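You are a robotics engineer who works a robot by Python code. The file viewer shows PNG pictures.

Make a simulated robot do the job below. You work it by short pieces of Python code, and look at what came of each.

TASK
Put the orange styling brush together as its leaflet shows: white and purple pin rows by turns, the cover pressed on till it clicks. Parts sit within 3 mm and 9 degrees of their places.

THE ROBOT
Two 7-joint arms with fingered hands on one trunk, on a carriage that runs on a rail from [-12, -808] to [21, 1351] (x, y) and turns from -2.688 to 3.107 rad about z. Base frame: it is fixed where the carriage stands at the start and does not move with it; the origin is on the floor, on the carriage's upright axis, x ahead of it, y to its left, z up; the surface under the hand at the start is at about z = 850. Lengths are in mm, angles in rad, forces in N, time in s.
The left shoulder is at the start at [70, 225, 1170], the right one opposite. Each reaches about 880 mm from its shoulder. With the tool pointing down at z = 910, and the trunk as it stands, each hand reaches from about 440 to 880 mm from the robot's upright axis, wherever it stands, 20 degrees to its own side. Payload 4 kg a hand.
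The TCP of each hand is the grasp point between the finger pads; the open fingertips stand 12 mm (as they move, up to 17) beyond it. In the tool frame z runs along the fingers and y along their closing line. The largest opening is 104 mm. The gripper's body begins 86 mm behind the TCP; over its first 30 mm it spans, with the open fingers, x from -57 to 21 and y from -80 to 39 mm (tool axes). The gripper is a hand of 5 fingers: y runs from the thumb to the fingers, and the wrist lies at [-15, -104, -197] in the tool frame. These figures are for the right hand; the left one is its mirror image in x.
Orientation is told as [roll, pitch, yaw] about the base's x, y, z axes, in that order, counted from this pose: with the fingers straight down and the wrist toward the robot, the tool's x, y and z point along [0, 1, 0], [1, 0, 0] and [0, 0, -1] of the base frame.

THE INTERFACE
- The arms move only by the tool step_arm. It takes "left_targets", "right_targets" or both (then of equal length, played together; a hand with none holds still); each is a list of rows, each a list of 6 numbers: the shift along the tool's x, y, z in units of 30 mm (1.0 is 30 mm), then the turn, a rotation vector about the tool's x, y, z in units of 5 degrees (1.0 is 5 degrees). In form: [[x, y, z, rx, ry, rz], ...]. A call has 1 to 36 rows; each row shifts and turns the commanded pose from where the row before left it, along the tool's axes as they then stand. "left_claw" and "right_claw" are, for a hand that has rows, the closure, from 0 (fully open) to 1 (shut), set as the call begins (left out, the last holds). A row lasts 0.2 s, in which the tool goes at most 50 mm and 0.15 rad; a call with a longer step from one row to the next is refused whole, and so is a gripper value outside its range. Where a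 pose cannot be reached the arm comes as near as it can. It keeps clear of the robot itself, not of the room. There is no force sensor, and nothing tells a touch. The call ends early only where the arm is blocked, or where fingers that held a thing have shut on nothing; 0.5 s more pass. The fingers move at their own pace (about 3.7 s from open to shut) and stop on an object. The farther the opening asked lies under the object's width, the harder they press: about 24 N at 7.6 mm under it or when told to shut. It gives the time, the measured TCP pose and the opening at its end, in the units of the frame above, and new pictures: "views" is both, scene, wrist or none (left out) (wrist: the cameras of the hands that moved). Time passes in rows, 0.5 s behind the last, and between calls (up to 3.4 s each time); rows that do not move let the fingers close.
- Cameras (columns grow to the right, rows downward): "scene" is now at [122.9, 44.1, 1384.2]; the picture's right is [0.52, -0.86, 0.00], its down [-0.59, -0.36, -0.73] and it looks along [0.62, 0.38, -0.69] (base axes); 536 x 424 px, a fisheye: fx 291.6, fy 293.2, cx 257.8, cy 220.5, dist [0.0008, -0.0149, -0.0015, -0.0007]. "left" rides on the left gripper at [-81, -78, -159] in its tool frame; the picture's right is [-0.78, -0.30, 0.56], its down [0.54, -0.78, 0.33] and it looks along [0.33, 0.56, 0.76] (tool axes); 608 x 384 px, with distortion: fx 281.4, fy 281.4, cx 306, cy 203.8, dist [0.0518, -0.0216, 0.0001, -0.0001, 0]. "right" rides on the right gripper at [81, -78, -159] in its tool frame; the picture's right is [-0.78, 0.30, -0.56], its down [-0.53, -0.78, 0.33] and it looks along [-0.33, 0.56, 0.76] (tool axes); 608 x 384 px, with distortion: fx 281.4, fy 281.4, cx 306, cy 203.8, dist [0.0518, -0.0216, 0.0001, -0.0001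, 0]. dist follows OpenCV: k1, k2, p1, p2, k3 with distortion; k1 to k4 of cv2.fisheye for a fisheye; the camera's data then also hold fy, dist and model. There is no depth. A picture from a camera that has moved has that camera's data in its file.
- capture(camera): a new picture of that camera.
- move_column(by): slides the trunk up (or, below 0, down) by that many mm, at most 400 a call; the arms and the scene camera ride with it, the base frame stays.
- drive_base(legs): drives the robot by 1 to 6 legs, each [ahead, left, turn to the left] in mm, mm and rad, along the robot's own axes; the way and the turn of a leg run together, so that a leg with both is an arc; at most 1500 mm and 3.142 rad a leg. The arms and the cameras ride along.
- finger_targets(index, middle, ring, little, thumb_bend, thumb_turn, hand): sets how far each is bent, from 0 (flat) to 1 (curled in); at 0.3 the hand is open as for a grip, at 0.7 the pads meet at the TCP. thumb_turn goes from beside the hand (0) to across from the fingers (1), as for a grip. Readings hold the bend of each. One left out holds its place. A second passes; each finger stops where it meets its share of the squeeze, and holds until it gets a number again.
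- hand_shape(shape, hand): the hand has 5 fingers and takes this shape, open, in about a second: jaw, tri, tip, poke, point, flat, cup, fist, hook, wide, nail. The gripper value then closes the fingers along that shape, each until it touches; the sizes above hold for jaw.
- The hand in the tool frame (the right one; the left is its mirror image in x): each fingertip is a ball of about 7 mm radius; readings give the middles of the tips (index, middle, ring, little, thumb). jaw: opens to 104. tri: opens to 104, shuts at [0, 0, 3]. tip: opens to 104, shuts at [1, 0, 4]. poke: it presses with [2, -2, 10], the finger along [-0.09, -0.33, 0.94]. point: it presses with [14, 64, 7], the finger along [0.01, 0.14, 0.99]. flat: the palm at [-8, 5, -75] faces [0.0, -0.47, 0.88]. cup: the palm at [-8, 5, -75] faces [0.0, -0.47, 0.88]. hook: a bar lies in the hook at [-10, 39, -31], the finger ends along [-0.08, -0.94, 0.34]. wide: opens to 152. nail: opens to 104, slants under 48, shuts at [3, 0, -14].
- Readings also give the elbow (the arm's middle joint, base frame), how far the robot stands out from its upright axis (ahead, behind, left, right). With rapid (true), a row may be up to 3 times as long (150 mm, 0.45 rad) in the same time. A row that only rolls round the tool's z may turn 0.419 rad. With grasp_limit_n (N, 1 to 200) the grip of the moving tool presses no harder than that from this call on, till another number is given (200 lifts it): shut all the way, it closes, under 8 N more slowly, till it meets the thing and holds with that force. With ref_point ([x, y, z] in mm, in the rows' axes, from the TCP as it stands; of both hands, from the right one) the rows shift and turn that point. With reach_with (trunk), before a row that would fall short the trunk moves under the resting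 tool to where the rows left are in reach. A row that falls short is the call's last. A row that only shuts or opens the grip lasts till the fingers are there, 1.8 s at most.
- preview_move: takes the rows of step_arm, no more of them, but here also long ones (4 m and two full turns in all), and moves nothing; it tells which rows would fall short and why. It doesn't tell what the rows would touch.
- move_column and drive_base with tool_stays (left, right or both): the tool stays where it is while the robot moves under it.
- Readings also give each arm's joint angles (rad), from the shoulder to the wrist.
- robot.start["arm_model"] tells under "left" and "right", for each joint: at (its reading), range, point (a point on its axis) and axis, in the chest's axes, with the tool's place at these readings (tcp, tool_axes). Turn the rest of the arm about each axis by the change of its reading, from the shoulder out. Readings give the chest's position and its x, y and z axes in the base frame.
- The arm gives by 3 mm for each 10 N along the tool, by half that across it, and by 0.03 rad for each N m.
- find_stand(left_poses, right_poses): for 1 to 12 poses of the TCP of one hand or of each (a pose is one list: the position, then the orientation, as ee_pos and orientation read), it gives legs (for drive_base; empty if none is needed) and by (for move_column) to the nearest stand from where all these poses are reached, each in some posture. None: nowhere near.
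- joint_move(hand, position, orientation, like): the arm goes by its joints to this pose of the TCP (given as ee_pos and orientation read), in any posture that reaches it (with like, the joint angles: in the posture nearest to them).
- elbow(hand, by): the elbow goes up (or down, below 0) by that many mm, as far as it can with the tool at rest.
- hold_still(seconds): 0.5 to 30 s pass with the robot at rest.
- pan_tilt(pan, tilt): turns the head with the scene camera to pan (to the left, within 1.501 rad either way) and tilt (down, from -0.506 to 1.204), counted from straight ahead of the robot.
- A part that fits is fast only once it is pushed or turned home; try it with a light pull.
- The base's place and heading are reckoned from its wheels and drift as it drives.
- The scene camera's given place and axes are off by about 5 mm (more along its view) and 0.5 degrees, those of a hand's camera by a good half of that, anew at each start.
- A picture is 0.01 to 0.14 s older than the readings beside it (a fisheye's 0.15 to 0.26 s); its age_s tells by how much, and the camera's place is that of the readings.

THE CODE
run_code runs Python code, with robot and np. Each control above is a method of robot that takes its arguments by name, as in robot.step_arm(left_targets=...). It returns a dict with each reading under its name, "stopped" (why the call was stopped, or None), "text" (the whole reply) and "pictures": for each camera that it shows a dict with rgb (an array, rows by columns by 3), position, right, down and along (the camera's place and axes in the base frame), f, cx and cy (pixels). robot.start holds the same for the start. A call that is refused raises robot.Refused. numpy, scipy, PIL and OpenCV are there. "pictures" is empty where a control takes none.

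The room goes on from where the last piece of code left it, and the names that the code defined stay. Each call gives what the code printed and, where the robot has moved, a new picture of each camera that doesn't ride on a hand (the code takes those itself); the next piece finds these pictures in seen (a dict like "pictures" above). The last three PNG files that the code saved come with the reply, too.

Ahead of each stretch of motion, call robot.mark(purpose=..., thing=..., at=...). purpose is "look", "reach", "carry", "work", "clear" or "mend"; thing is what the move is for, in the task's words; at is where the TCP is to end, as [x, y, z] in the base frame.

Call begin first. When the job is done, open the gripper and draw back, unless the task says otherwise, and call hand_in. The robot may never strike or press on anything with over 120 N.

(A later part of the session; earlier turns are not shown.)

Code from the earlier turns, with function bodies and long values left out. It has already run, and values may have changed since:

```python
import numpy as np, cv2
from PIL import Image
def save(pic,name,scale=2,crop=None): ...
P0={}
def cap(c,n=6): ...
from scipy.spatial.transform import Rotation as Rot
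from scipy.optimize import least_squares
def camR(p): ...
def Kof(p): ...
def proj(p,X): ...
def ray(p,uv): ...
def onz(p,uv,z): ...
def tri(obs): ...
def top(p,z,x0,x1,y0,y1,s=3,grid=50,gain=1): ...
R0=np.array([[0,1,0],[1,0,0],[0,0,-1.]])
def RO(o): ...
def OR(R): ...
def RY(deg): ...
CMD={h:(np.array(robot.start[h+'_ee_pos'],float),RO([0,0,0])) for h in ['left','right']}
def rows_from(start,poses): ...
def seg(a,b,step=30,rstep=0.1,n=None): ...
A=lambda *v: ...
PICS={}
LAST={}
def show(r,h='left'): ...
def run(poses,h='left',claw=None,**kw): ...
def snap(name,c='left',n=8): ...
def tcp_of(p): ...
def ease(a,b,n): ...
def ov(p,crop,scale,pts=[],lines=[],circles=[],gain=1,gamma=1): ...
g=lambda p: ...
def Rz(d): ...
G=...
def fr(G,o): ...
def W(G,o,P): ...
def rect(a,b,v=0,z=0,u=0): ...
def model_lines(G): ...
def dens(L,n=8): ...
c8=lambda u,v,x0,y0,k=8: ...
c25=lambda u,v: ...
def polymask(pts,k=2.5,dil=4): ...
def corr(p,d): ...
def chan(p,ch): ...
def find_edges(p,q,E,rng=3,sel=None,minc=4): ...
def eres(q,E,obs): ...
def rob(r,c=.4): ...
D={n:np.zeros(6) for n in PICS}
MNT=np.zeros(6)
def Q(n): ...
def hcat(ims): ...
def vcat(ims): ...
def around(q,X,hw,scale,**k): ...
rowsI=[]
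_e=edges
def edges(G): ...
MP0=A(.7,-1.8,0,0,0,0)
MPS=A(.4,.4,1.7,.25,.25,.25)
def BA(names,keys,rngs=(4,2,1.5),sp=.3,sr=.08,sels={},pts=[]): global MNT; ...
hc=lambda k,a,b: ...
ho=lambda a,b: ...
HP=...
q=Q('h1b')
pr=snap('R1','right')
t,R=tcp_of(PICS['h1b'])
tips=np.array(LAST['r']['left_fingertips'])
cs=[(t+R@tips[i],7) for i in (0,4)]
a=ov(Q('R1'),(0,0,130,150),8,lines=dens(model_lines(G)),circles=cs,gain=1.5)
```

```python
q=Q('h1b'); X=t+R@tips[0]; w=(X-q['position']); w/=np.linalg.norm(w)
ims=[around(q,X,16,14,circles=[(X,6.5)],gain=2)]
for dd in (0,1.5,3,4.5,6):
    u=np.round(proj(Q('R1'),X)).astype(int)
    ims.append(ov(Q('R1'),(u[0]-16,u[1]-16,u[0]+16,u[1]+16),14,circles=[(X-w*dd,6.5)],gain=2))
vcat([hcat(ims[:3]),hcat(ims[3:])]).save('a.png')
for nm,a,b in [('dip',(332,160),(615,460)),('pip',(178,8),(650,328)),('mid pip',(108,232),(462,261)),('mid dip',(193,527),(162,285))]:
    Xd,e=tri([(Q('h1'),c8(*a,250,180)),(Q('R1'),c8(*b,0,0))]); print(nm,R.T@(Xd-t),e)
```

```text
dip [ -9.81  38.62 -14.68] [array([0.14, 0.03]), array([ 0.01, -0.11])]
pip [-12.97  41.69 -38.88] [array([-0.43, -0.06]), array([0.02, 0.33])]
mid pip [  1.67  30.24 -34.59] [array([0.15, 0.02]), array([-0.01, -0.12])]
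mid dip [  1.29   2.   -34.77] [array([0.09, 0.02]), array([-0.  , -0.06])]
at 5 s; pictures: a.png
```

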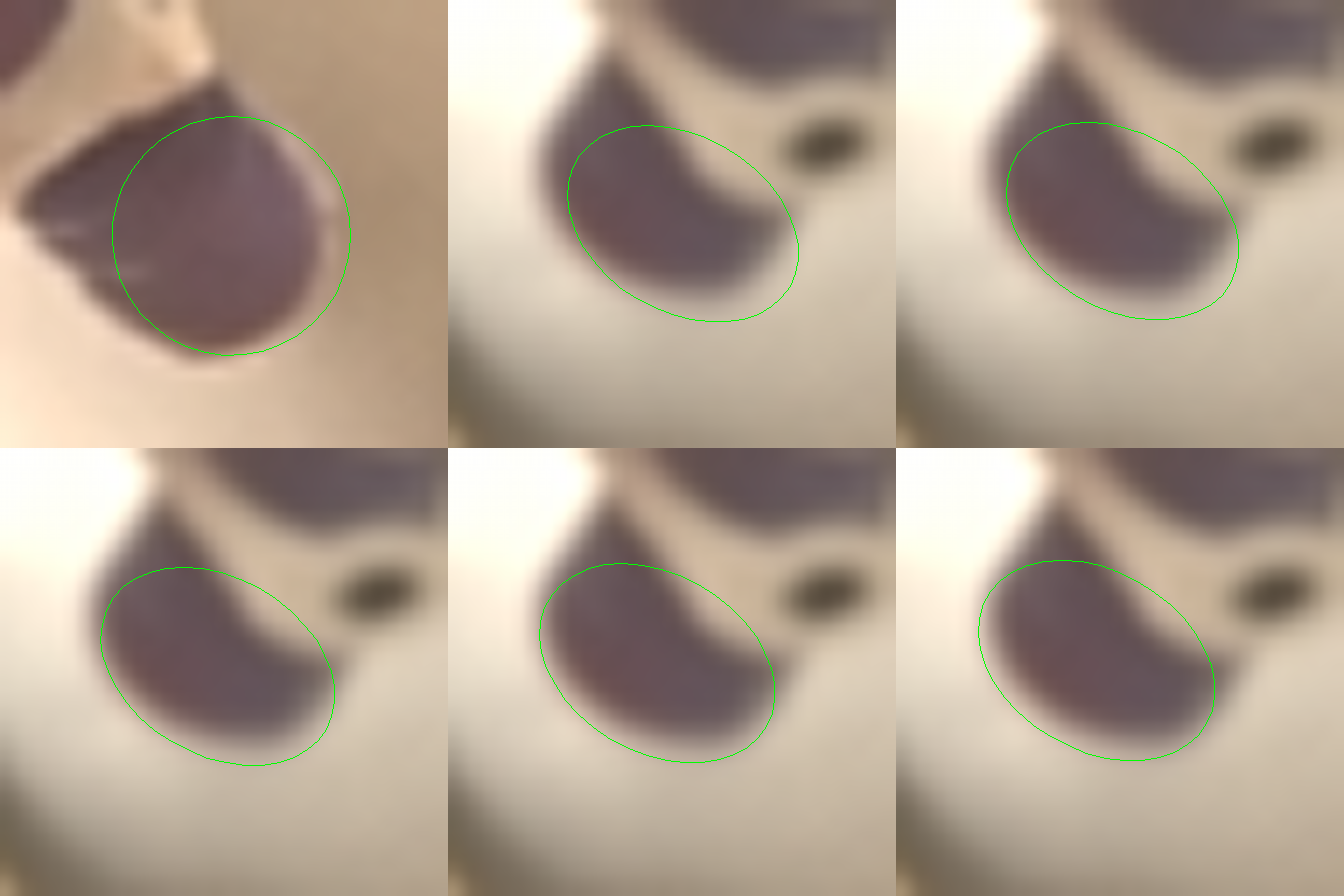

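```python
MP0=A(.7,-1.8,1.3,0,0,0); MPS=A(.2,.2,.2,.25,.25,.25)
OBS=BA(['s','m1','h1b','R0'],[k for k in G],rngs=(1.5,1.5),sp=.4,sr=.1,pts=HP)
def pose(n): return tcp_of(corr(PICS[n],D[n]))
def loc(n,sel,rngs=(3,1.5),sp=.4,sr=.1,d0=None):
    p=PICS[n]; d0=np.zeros(6) if d0 is None else d0; D[n]=d0.copy(); E=edges(G)
    for rng in rngs:
        ob=find_edges(p,Q(n),E,rng,sel)
        D[n]=least_squares(lambda d:np.r_[(d-d0)/A(sp,sp,sp,sr,sr,sr),rob(eres(corr(corr(p,d),MNT),E,ob))/.6],D[n]).x
    t,R=pose(n); print(n,'D',D[n],len(ob),'med',np.round(np.median(np.abs(eres(Q(n),E,ob))),2),'tcp',t,np.degrees(OR(R)),'tcp-cmd',t-p['cmd'][0])
    return t,R
def rel(n,o,k=0):
    t,R=pose(n); to,Ro=fr(G,o); v=Ro.T@(t-to); v[1]-=k*G.get(o+'p',0); a=np.degrees(OR(Ro.T@R)); print('rel to',o,k,v,a); return v,a
print(pose('h1b')[0]-CMD['left'][0])
GH=15.3
tgt=W(G,'h',[-.3,-84.1,GH]); print(tgt)
off=pose('h1b')[0]-CMD['left'][0]
robot.mark(purpose='reach',thing='first white pin row',at=[float(v) for v in tgt])
r=run(ease(CMD['left'],(tgt-off*.6,RY(G['hyaw'])),5))
p=snap('g1'); t,R=loc('g1',lambda n:n[0] in 'hc'); rel('g1','h',-3)
def pins(t,R,h=27.6): return [np.array([t+R@A(u,0,0),t+R@A(u,0,h)]) for u in np.arange(-18,19,6)]
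def tipc(n): 
    t,R=pose(n); tp=np.array(PICS[n]['r']['left_fingertips']); return [(t+R@tp[i],6.5) for i in (0,4)]
ov(Q('g1'),(250,190,400,340),8,lines=dens(model_lines(G)),circles=tipc('g1'),gain=1.5).save('a.png')
```

```text
{'bx': (503.07, 0.6), 'by': (458.82, 0.52), 'bz': (863.69, 1.05), 'byaw': (6.55, 0.17), 'bp': (14.04, 0.05), 'bL': (42.55, 0.37), 'bW': (6.88, 0.08), 'bA': (50.46, 0.4), 'bB': (106.62, 0.4), 'hx': (647.46, 0.76), 'hy': (430.2, 0.5), 'hz': (861.33, 0.86), 'hyaw': (-26.87, 0.17), 'hp': (28.06, 0.09), 'hL': (43.93, 0.25), 'hW': (8.89, 0.23), 'hA': (55.67, 0.27), 'hB': (203.79, 0.7), 'cx': (661.16, 0.81), 'cy': (209.32, 0.59), 'cz': (861.07, 0.92), 'cyaw': (-22.22, 0.19), 'cA': (57.37, 0.54), 'cB': (113.07, 0.39), 'tz': (851.77, 0.86)}
mount [ 0.68 -1.78  1.26  0.06  0.34  0.06] [0.2  0.2  0.2  0.13 0.11 0.13]
s [ 0.16 -0.02 -0.16  0.03  0.09  0.04] 529 0.0990323442553506
m1 [-0.1   0.04  0.01  0.04  0.03 -0.09] 553 0.09863784174154573
h1b [-0.15  0.07  0.   -0.06 -0.07  0.05] 345 0.09645567471114858
R0 [-0.78  1.    3.34 -0.27  0.06  0.1 ] 231 0.09852921200517369
[-1.   -0.85  0.49]
[609.18 355.32 876.63]
t 6.2 stopped None | pos [610.7, 355.8, 876.8] cmd [609.78 355.83 876.34] | ori [ -0.29  -0.11 -26.81] cmd [  0.     0.   -26.87] | gap 52.5
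   tips [[-0.3, 33.9, 3.9], [9.1, -3.5, -47.2], [24.8, -7.4, -55.1], [35.1, -8.1, -61.2], [0.0, -34.1, 2.2]] bend [0.49, 0.93, 0.95, 0.96, 0.51, 1.0] chest [-1.7, -0.8, 1170.2]
g1 D [ 0.69 -0.02  0.34  0.02 -0.01  0.04] 300 med 0.1 tcp [609.37 355.39 876.41] [ -0.34  -0.1  -26.74] tcp-cmd [-0.42 -0.44  0.07]
rel to h -3 [-0.17  0.21 15.08] [-0.34 -0.1   0.14]
at 6 s; pictures: scene, a.png
```

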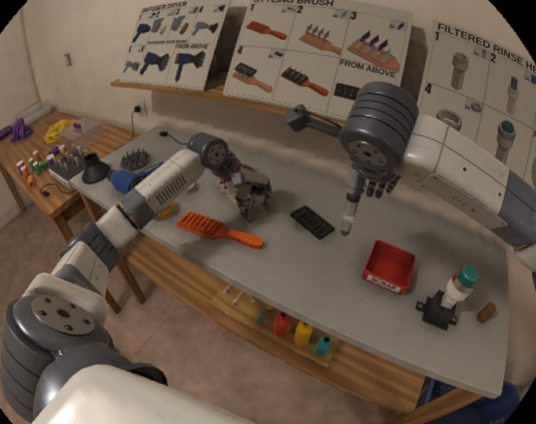

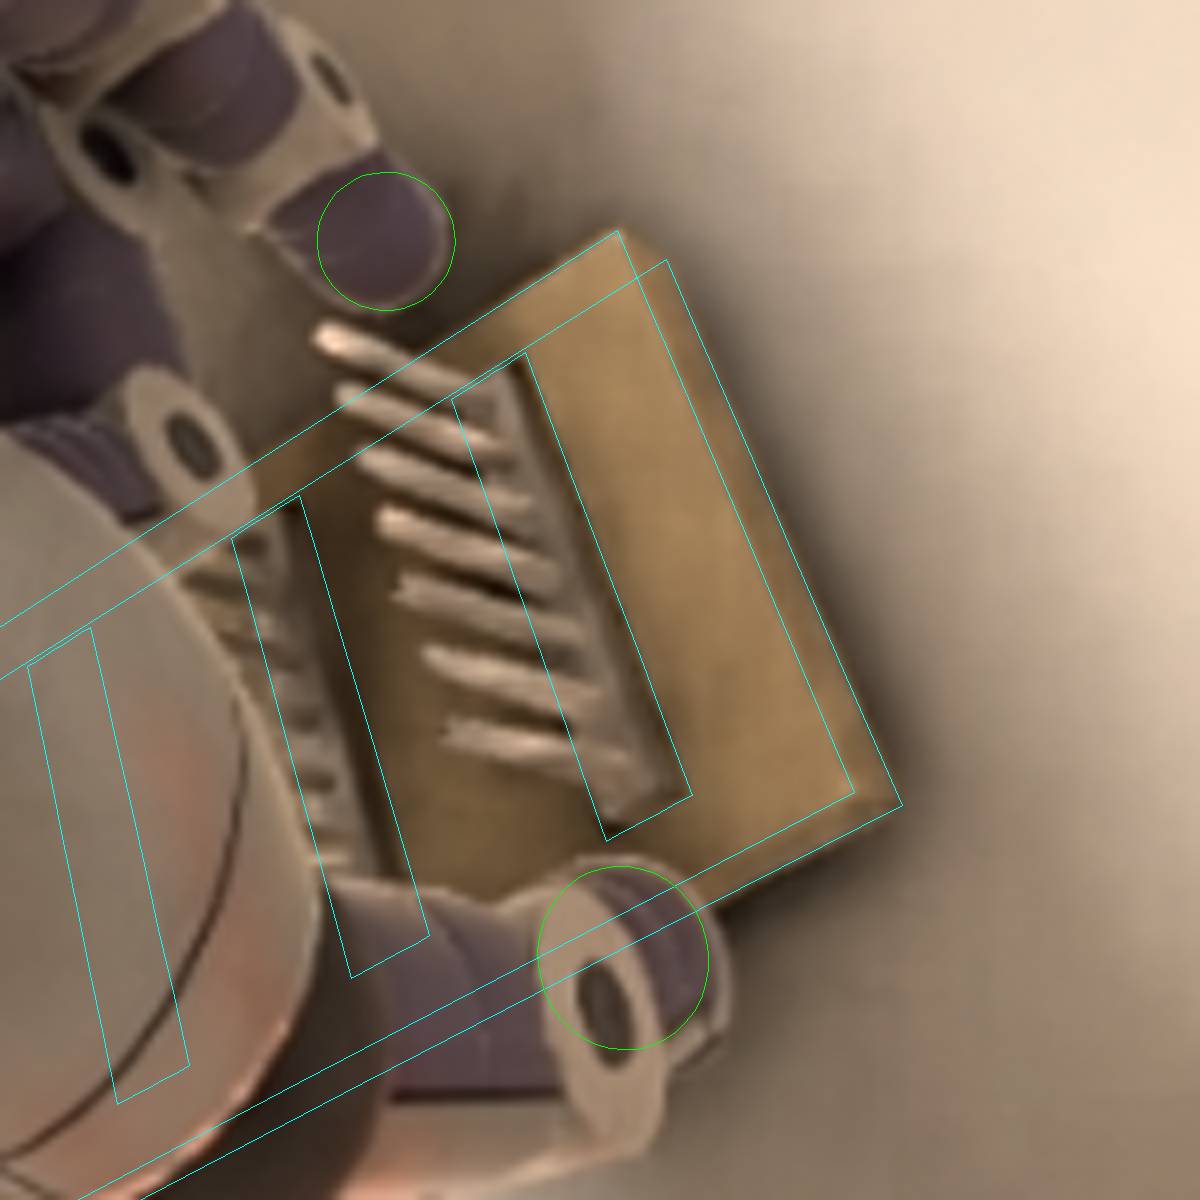

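```python
r=run([CMD['left']],claw=1.0,grasp_limit_n=6)
p=snap('g1c'); t,R=loc('g1c',lambda n:n[0] in 'hc'); rel('g1c','h',-3)
th,Rh=fr(G,'h')
ov(Q('g1c'),(250,190,400,340),8,lines=pins(W(G,'h',[-.3,-84.2,0]),Rh),circles=tipc('g1c'),gain=1.5).save('a.png')
```

```text
t 8.0 stopped None | pos [610.7, 355.8, 876.9] cmd [609.78 355.83 876.34] | ori [ -0.29  -0.11 -26.81] cmd [  0.     0.   -26.87] | gap 35.5
   tips [[-0.8, 24.4, 4.2], [9.1, -3.9, -53.4], [24.4, -7.3, -60.0], [35.1, -7.7, -66.5], [0.5, -24.2, 3.2]] bend [0.56, 0.97, 0.98, 0.99, 0.56, 1.0] chest [-1.8, -0.8, 1170.2]
g1c D [ 0.72  0.07  0.3   0.01 -0.01  0.03] 303 med 0.1 tcp [609.32 355.41 876.63] [ -0.32  -0.1  -26.71] tcp-cmd [-0.47 -0.42  0.29]
rel to h -3 [-0.22  0.21 15.3 ] [-0.32 -0.1   0.17]
at 8 s; pictures: scene, a.png
```

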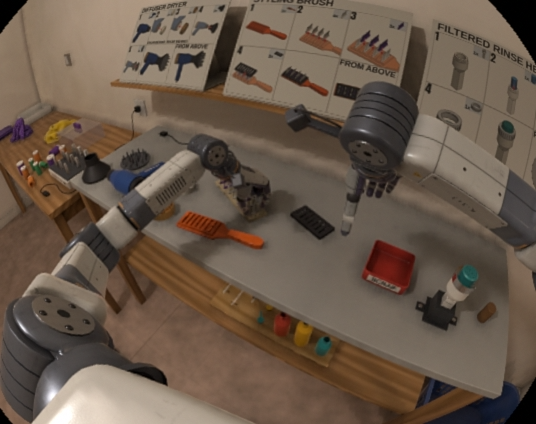

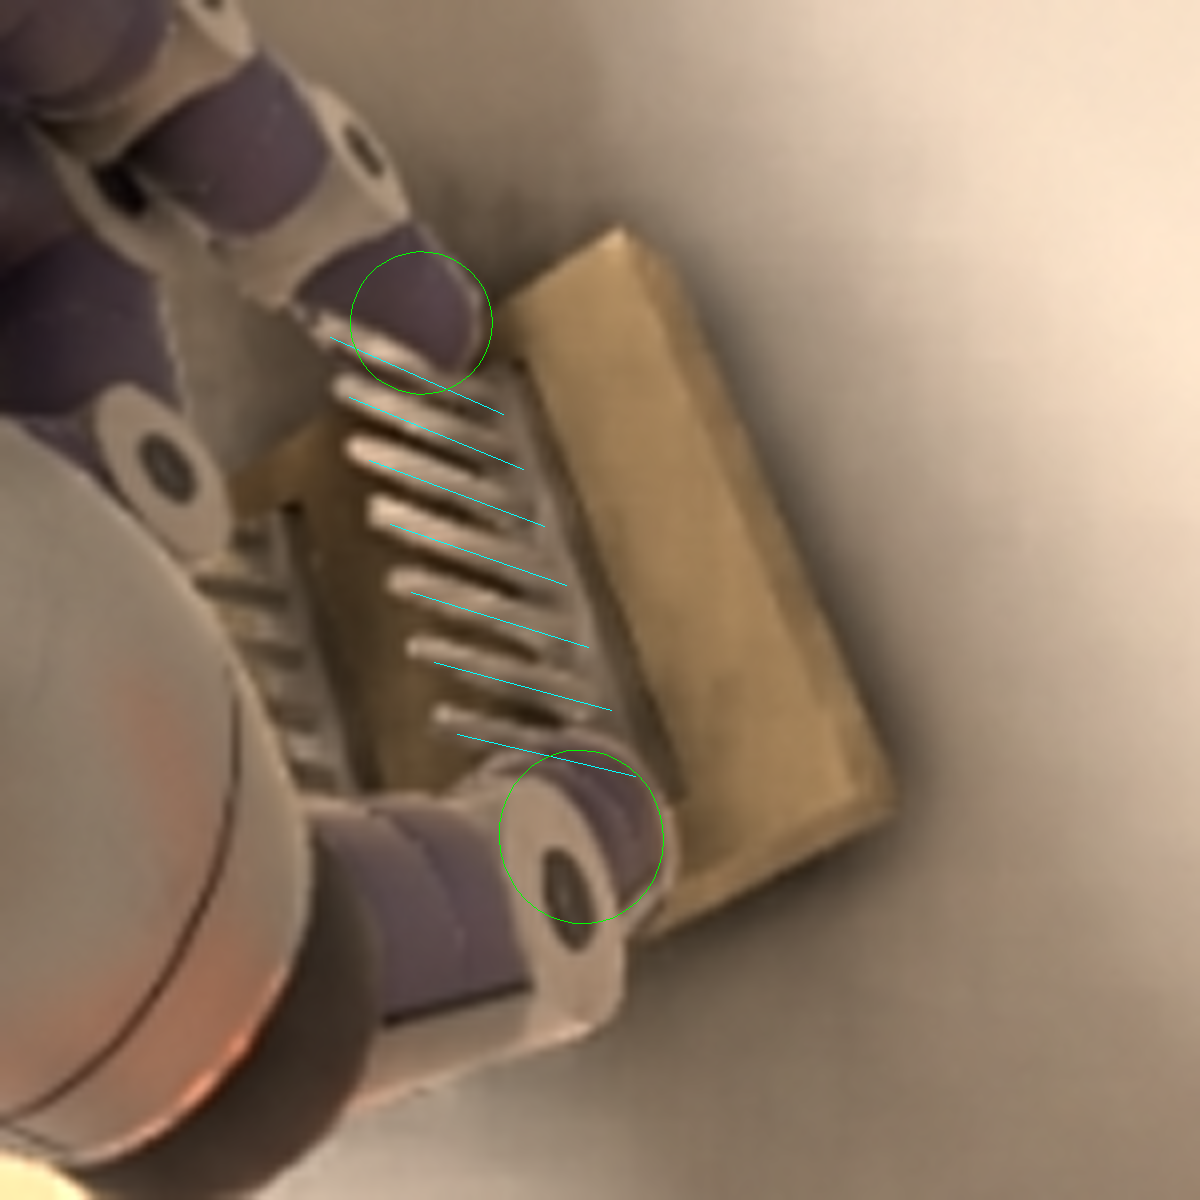

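```python
slot=lambda k,h:W(G,'b',[0,k*G['bp'],h])
robot.mark(purpose='carry',thing='first white pin row',at=[float(v) for v in slot(3,GH)])
p0,R_=CMD['left']
r=run([(p0+A(0,0,z),R_) for z in (3,9,17,27,37,42)])
p=snap('l1'); t,R=loc('l1',lambda n:n[0]=='c' or n[:2] in('ht','hb')); rel('l1','h',-3)
ov(Q('l1'),(250,190,400,340),8,gain=1.5).save('a.png')
pr=snap('R2','right'); D['R2']=D['R0'].copy()
ov(Q('R2'),(0,20,110,140),9,gain=1.5).save('b.png')
```

```text
t 9.5 stopped None | pos [609.8, 354.7, 918.8] cmd [609.78 355.83 918.34] | ori [ -0.29  -0.11 -26.81] cmd [  0.     0.   -26.87] | gap 34.4
   tips [[-0.8, 24.4, 4.2], [9.4, -2.2, -59.1], [25.2, -4.6, -65.8], [36.9, -6.3, -69.7], [0.1, -25.3, 2.5]] bend [0.56, 1.0, 1.0, 1.0, 0.57, 1.0] chest [-1.8, -0.8, 1170.2]
l1 D [ 0.32 -0.12 -0.2   0.01  0.   -0.08] 252 med 0.1 tcp [608.85 354.83 918.63] [ -0.37  -0.16 -26.74] tcp-cmd [-0.94 -1.01  0.29]
rel to h -3 [-0.37 -0.53 57.3 ] [-0.37 -0.16  0.13]
at 10 s; pictures: scene, a.png, b.png
```

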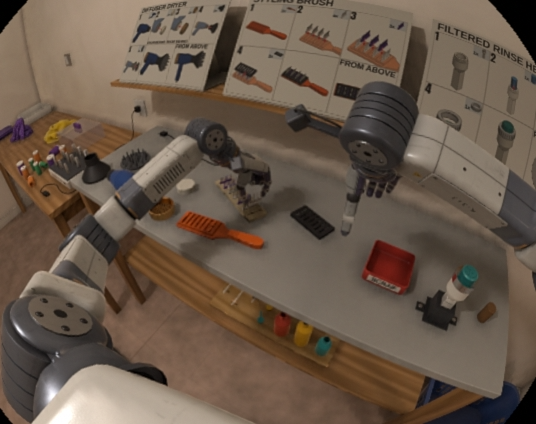

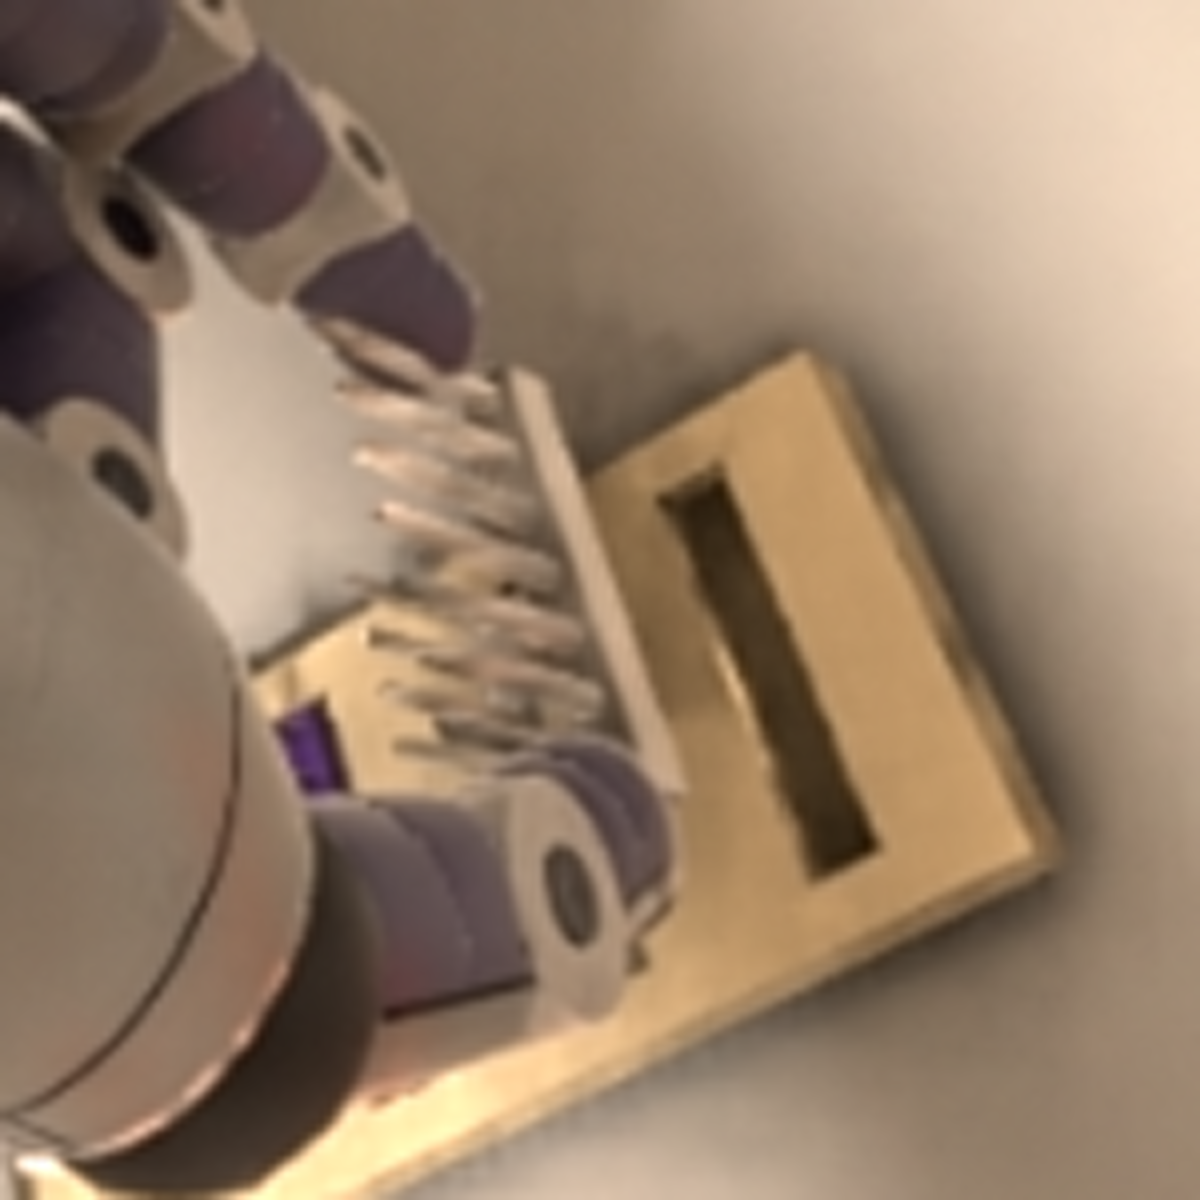

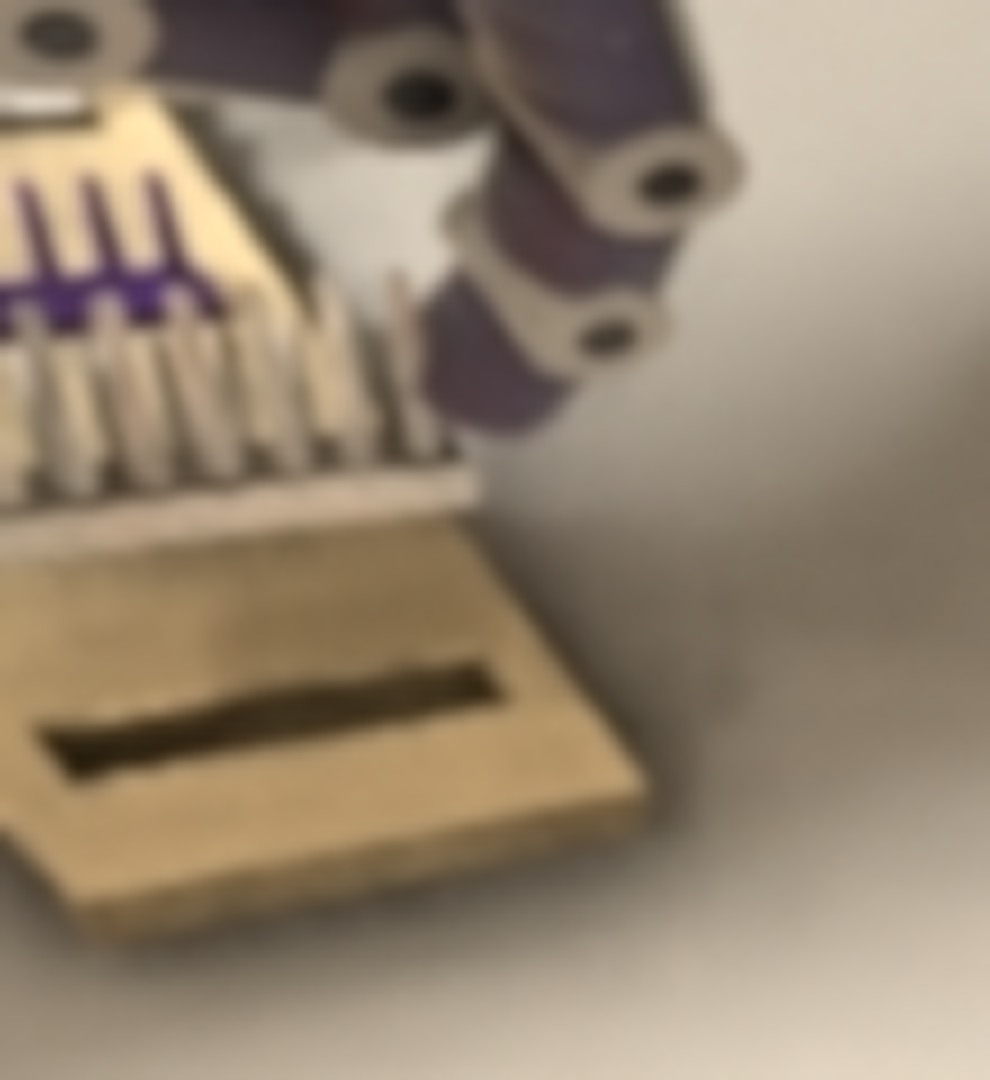

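```python
def smooth(way,speed=28,rstep=.11,blend=15):
    # flowing path through waypoints with rounded corners, eased at both ends
    P=[w[0] for w in way]; L=np.r_[0,np.cumsum([np.linalg.norm(P[i+1]-P[i])+1e-6 for i in range(len(P)-1)])]
    s=np.linspace(0,L[-1],400); rv=np.array([Rot.from_matrix(way[0][1].T@w[1]).as_rotvec() for w in way])
    X=np.stack([np.interp(s,L,c) for c in np.c_[np.array(P),rv].T],1)
    k=max(1,min(150,int(blend/(s[1]-s[0])))); Xp=np.r_[2*X[0]-X[k:0:-1],X,2*X[-1]-X[-2:-k-2:-1]]
    w=np.hanning(2*k+3)[1:-1]; w/=w.sum(); X=np.stack([np.convolve(c,w,'valid') for c in Xp.T],1)
    n=max(3,int(np.ceil(L[-1]*1.5/speed)))
    while True:
        t=np.arange(0,n+1)/n; t=t*t*(3-2*t); Y=np.stack([np.interp(t*L[-1],s,c) for c in X.T],1)
        if np.linalg.norm(np.diff(Y[:,3:],axis=0),axis=1).max()<rstep: break
        n+=1
    return [(y[:3],way[0][1]@Rot.from_rotvec(y[3:]).as_matrix()) for y in Y[1:]]
RB=RY(G['byaw']); OFF=A(-.3,-.3,0)
r=run(smooth([CMD['left'],(slot(3,GH+38),RB),(slot(3,GH+16)-OFF,RB)],blend=18))
p=snap('b1'); t,R=loc('b1',lambda n:n[0]=='b',rngs=(3,2,1.5)); rel('b1','b',3)
ov(Q('b1'),(250,150,470,384),6,gain=1.3).save('a.png')
ov(Q('b1'),(250,150,470,384),6,gain=1.3,lines=dens(model_lines(G))).save('b.png')
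save(p,'c.png',2)
```

```text
t 12.2 stopped None | pos [497.6, 501.4, 895.6] cmd [498.56 500.97 894.99] | ori [0.  0.  6.7] cmd [0.   0.   6.55] | gap 34.8
   tips [[-0.5, 23.9, 3.9], [9.4, -2.2, -59.1], [25.2, -4.6, -65.8], [37.7, -4.8, -69.1], [0.1, -25.3, 2.5]] bend [0.57, 1.0, 1.0, 1.0, 0.57, 1.0] chest [-0.5, -0.3, 1169.6]
b1 D [ 0.88  0.18 -1.56 -0.01  0.13  0.04] 509 med 0.2 tcp [497.   501.27 895.13] [-0.05  0.01  6.63] tcp-cmd [-1.56  0.3   0.14]
rel to b 3 [-1.19  0.75 31.44] [-0.05  0.01  0.08]
at 12 s; pictures: scene, a.png, b.png, c.png
```

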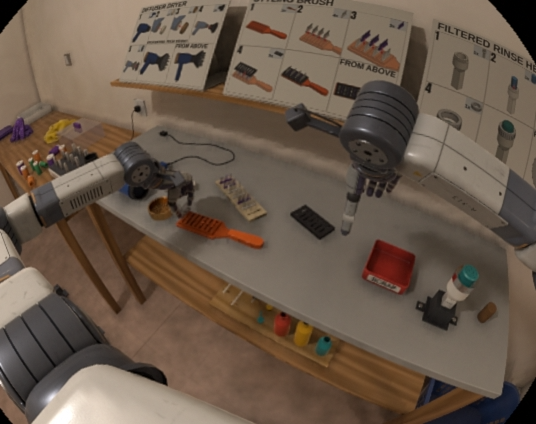

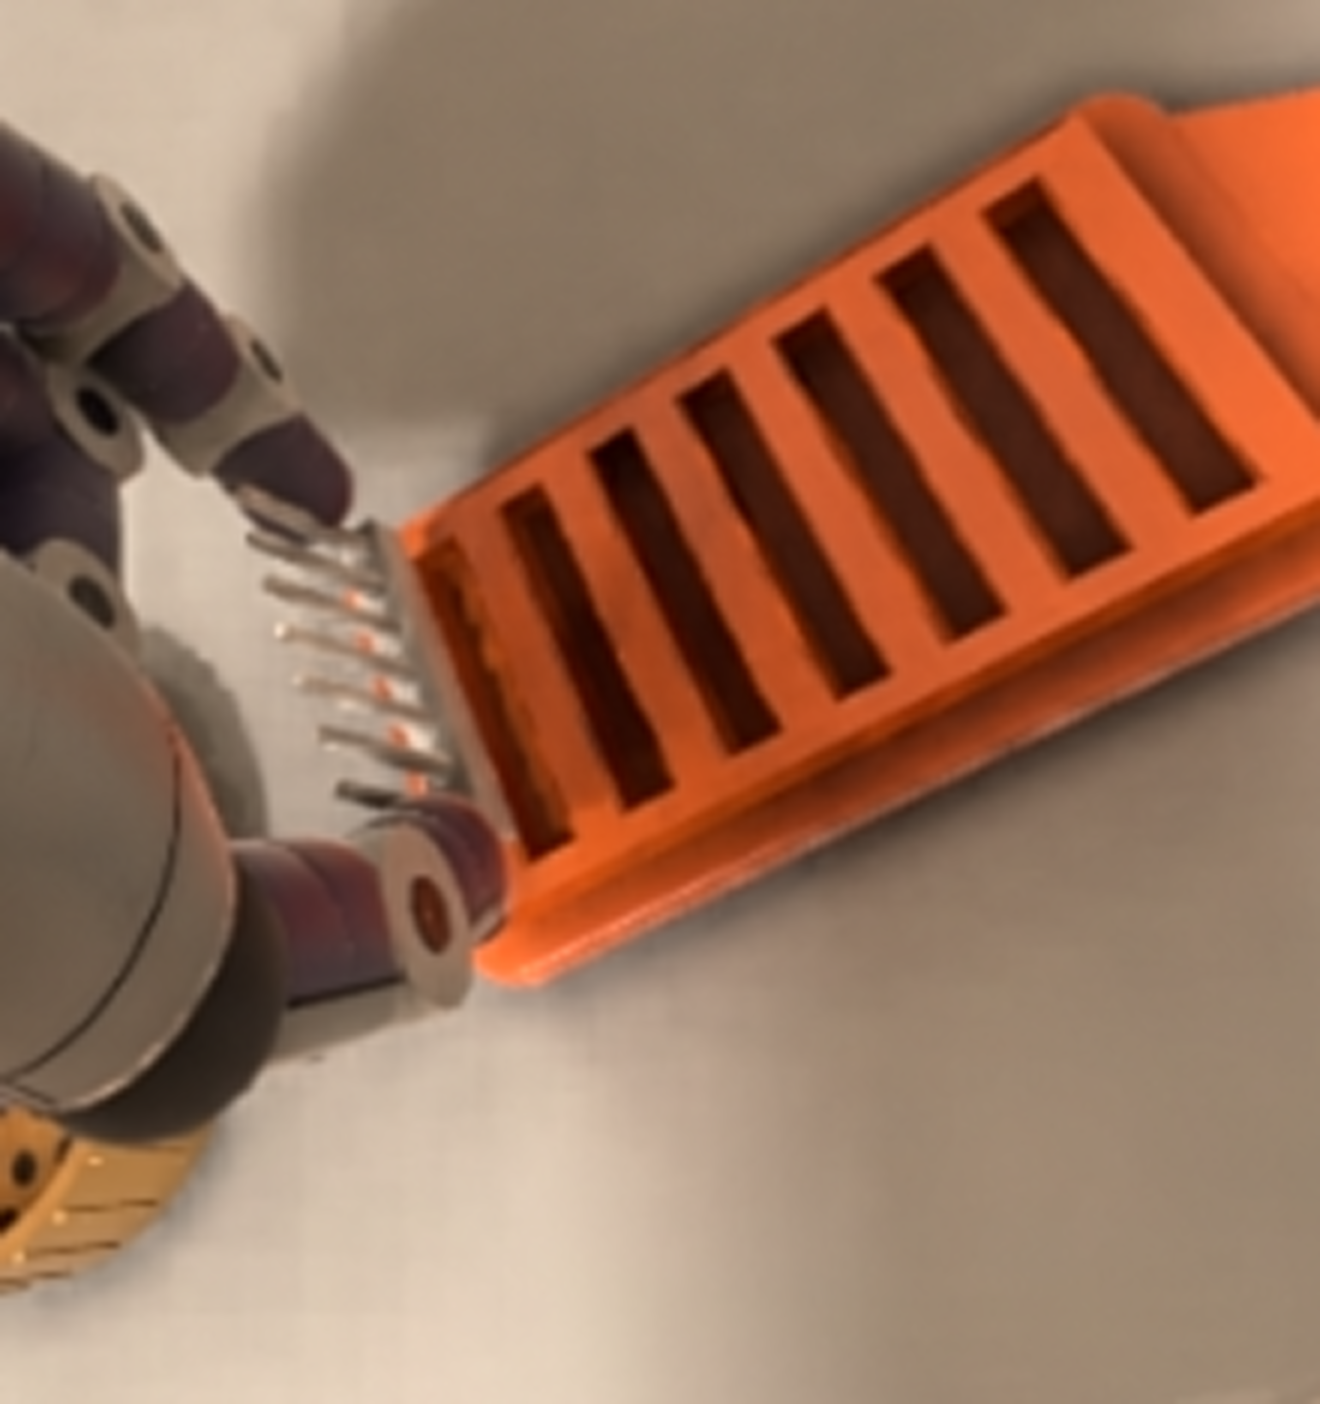

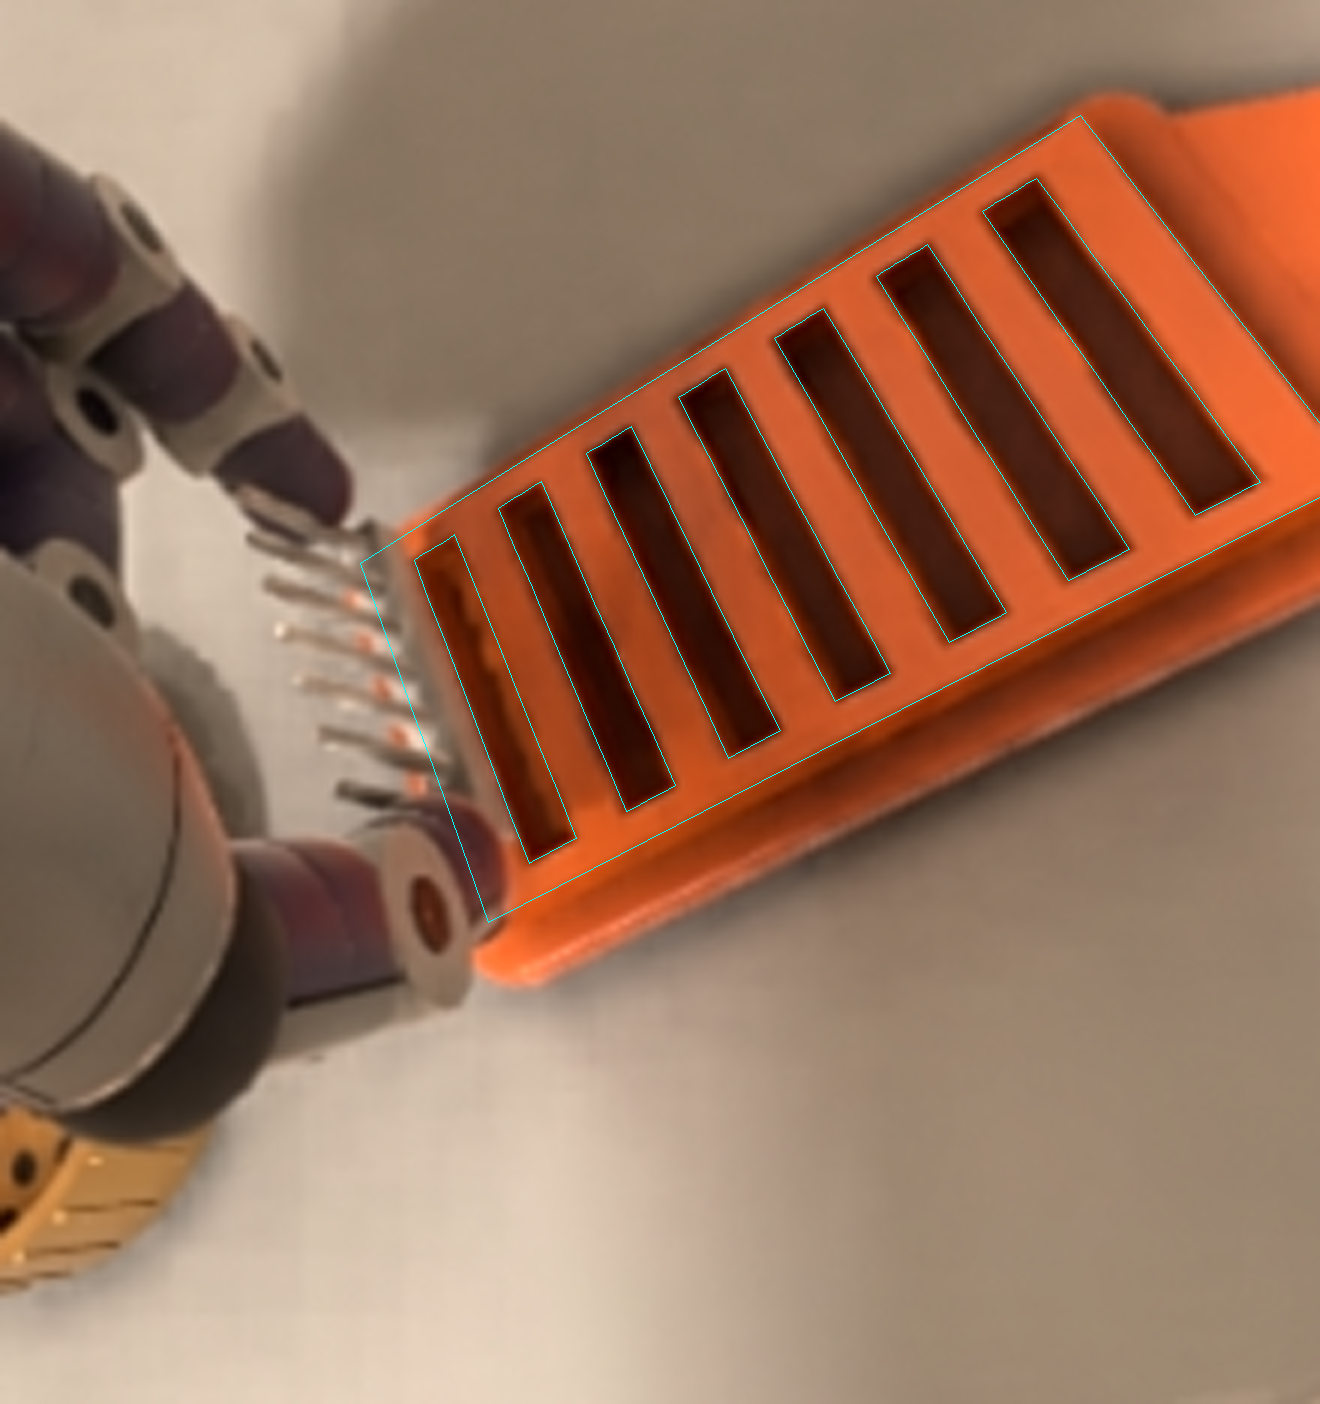

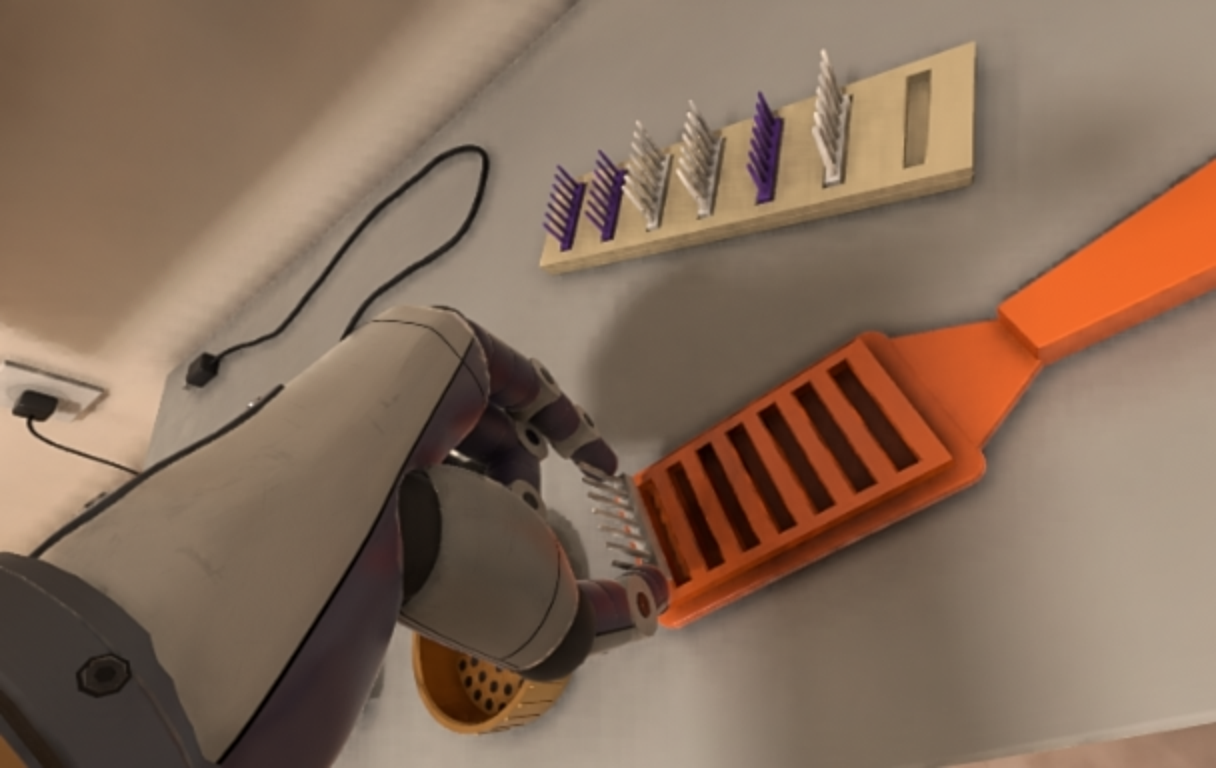

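```python
SEL={'b1':lambda n:not n.startswith('bs3') and n[0]!='c','l1':lambda n:n[0]=='c' or n[:2] in('ht','hb') or n.startswith('hs-3'),'g1':lambda n:n[0] in 'hc'}
OBS=BA(['s','m1','h1b','R0','l1','b1'],[k for k in G],rngs=(2.5,1.5),sp=.4,sr=.1,pts=HP,sels=SEL)
D['R2']=D['R0'].copy()
rel('b1','b',3)
hcat([ov(Q('l1'),(282,222,345,300),12,gain=1.5),ov(Q('b1'),(282,222,345,300),12,gain=1.5)]).save('a.png')
```

```text
{'bx': (503.79, 0.41), 'by': (459.65, 0.39), 'bz': (863.26, 0.73), 'byaw': (6.37, 0.12), 'bp': (14.05, 0.04), 'bL': (42.92, 0.19), 'bW': (6.95, 0.05), 'bA': (50.59, 0.22), 'bB': (106.52, 0.33), 'hx': (648.87, 0.57), 'hy': (430.74, 0.4), 'hz': (860.58, 0.62), 'hyaw': (-27.11, 0.12), 'hp': (28.11, 0.07), 'hL': (44.23, 0.2), 'hW': (8.73, 0.21), 'hA': (55.78, 0.2), 'hB': (204.18, 0.57), 'cx': (661.85, 0.66), 'cy': (209.2, 0.48), 'cz': (860.48, 0.76), 'cyaw': (-22.47, 0.14), 'cA': (57.0, 0.52), 'cB': (113.31, 0.35), 'tz': (850.38, 0.62)}
mount [ 0.63 -1.71  1.27  0.24  0.28  0.18] [0.2  0.2  0.2  0.1  0.08 0.1 ]
s [-0.17  0.24 -0.07 -0.01  0.07  0.04] 529 0.09953727808921398
m1 [-0.34  0.33  0.25  0.03 -0.01 -0.08] 558 0.10074934556689194
h1b [-0.52  0.15  0.44 -0.06 -0.    0.09] 342 0.09674165558219971
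R0 [-0.55  1.07  3.12 -0.39  0.03  0.26] 229 0.09938956720285032
l1 [ 0.44 -0.22  0.29 -0.02 -0.08 -0.07] 279 0.09911537811665072
b1 [ 0.34 -0.12 -1.04  0.1   0.07  0.04] 811 0.10487126806404856
rel to b 3 [-1.44  0.43 31.82] [-0.04 -0.1   0.22]
at 12 s; pictures: a.png
```

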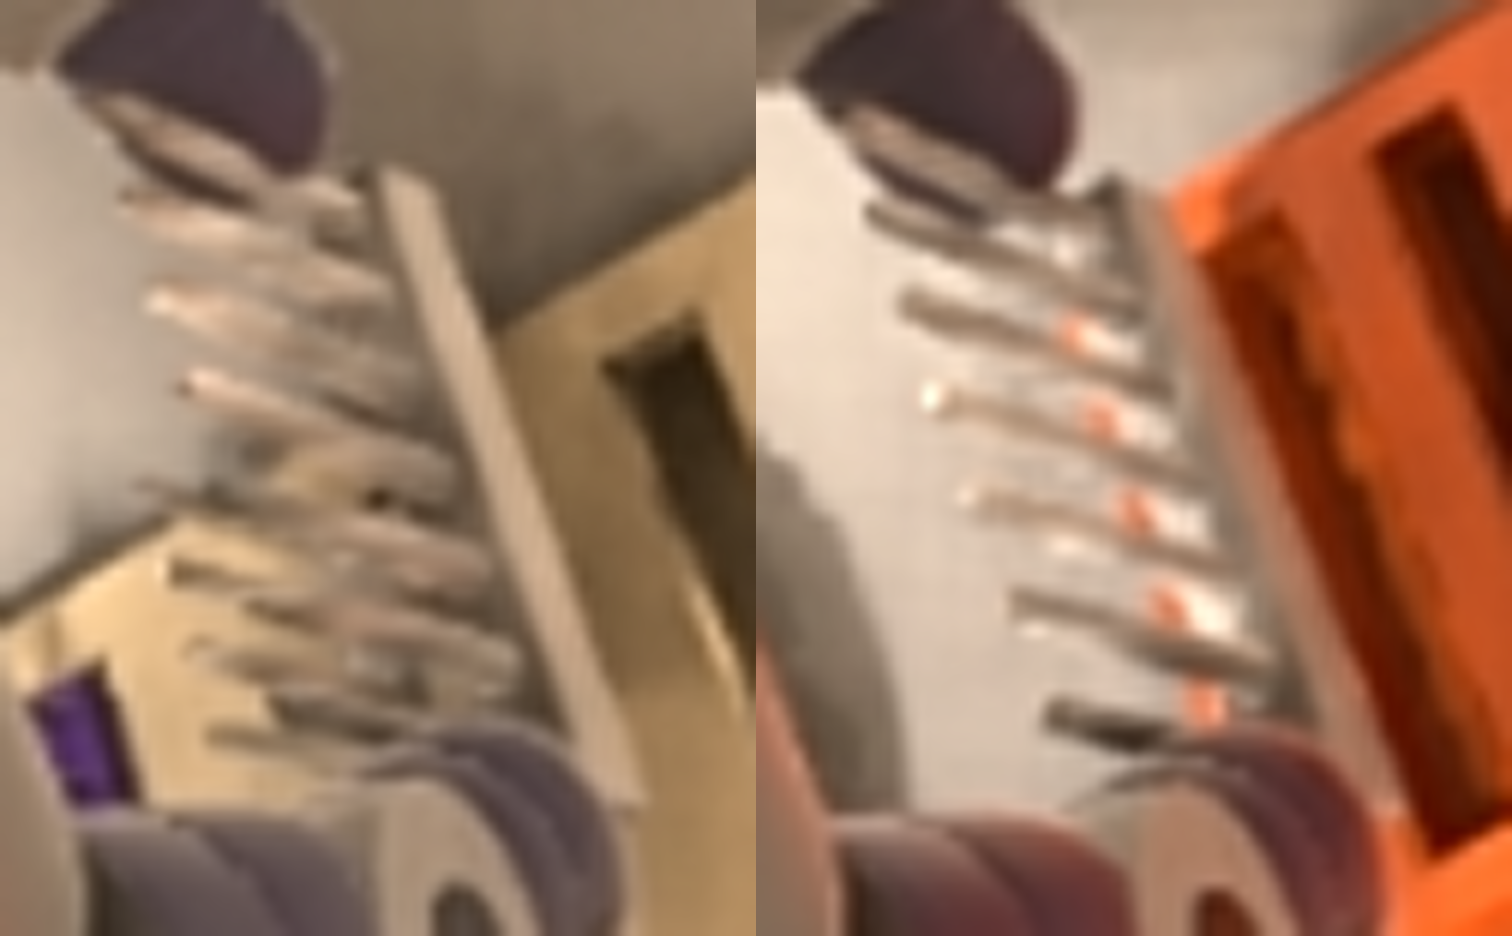

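```python
ROW=dict(L=41.,W=5.4,H=7.,hw=27.6,hp=17.6)
def rowpose(n,x):
    t,R=pose(n); Rb=R@R0.T
    return t+Rb@x[:3],Rb@Rot.from_euler('xyz',x[3:6],degrees=True).as_matrix()
def rowlines(t,R,h,dim=None):
    m=dim or ROW; f=lambda P:t+np.array(P)@R.T
    a=rect(m['L'],m['W']); b=rect(m['L'],m['W'],z=-m['H'])
    return [f(a),f(b[[3,0,1]])]+[f([a[i],b[i]]) for i in (0,1,3)]+pins(t,R,h)
def fitrow(n,pts,h,z0=-14.5,free=False,sz=.5):
    # pts: (picture, kind, uv)
    def f(x):
        m=dict(ROW)
        if free: m['L'],m['W'],m['H']=x[6:9]
        t,R=rowpose(n,x); res=[[(x[2]-z0)/sz,x[3]/5,x[4]/2,x[5]/5]]
        if free: res.append((x[6:9]-A(41,5.4,7))/A(2,1,2)); 
        hh=x[9] if free else h
        if free: res.append([(hh-h)/1])
        for pn,k,uv in pts:
            q=Q(pn); P=lambda *v:proj(q,t+R@A(*v))
            if isinstance(k,int): res.append((P(6*k-18,0,hh)-uv)/.6)
            elif k in('tf','bf','tn','bn'): res.append((P(m['L']/2*(1 if k[1]=='f' else -1),-m['W']/2,0 if k[0]=='t' else -m['H'])-uv)/.35)
            elif k in('te','be'):
                z=0 if k[0]=='t' else -m['H']; a=P(-20,-m['W']/2,z);b=P(20,-m['W']/2,z); d=(b-a)/np.linalg.norm(b-a); e=uv-a; res.append([(d[0]*e[1]-d[1]*e[0])/.25])
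        return np.concatenate(res)
    so=least_squares(f,np.r_[0,0,z0,0,0,0,[41,5.4,7,h] if free else []],loss='soft_l1')
    print(n,'row in hand',so.x,'sd',np.sqrt(np.diag(np.linalg.inv(so.jac.T@so.jac))),'rms',np.sqrt(np.mean(so.fun**2)).round(2)); return so.x
c12=lambda u,v:c8(u,v,282,222,12); c9=lambda u,v:c8(u,v,0,20,9)
pl=[('l1','tf',c12(382,163)),('l1','bf',c12(434,183)),('l1','bn',c12(648,802)),('l1','te',c12(575,750))]+[('l1',k,c12(*uv)) for k,uv in {6:(98,103),5:(130,200),4:(160,299),3:(190,385),1:(258,605),0:(283,708)}.items()]
pl+=[('R2','tf',c9(474,463)),('R2','bf',c9(480,503)),('R2','be',c9(10,558)),('R2','te',c9(10,516)),('R2',6,c9(399,280)),('R2',5,c9(325,287)),('R2',3,c9(178,298)),('R2',2,c9(106,306)),('R2',1,c9(29,314))]
x=fitrow('l1',pl,27.6,free=True)
ROW['L'],ROW['W'],ROW['H'],ROW['hw']=x[6:10]
pb=[('b1','tf',c12(369,172)),('b1','bf',c12(412,197)),('b1','bn',c12(651,818)),('b1','te',c12(562,720))]+[('b1',k,c12(*uv)) for k,uv in {6:(102,117),5:(122,215),4:(157,307),3:(180,398),2:(216,497),1:(266,607),0:(302,717)}.items()]
xb=fitrow('b1',pb,ROW['hw'],z0=x[2])
def relrow(n,x,k):
    t,R=rowpose(n,x); to,Ro=fr(G,'b'); c=Ro.T@(t+R@A(0,0,-ROW['H'])-to)-A(0,k*G['bp'],0); e=Rot.from_matrix(Ro.T@R).as_euler('xyz',degrees=True)
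    print('row bottom centre rel slot',c,'angles',e); return c,e
relrow('b1',xb,3)
hcat([ov(Q('l1'),(282,222,345,300),12,gain=1.5,lines=rowlines(*rowpose('l1',x),ROW['hw'])),ov(Q('b1'),(282,222,345,300),12,gain=1.5,lines=rowlines(*rowpose('b1',xb),ROW['hw']))]).save('a.png')
```

```text
l1 row in hand [  0.73  -0.01 -13.35  -0.32   0.03  -2.07  40.94   4.94   6.1   25.75] sd [0.27 0.63 0.68 1.52 0.68 0.54 0.36 1.09 0.49 0.78] rms 0.84
b1 row in hand [  0.18   0.38 -13.     0.36  -0.14  -0.43] sd [0.38 0.35 0.64 0.69 0.48 0.52] rms 0.9
row bottom centre rel slot [-1.21  0.83 12.72] angles [ 0.32 -0.24 -0.21]
at 12 s; pictures: a.png
```

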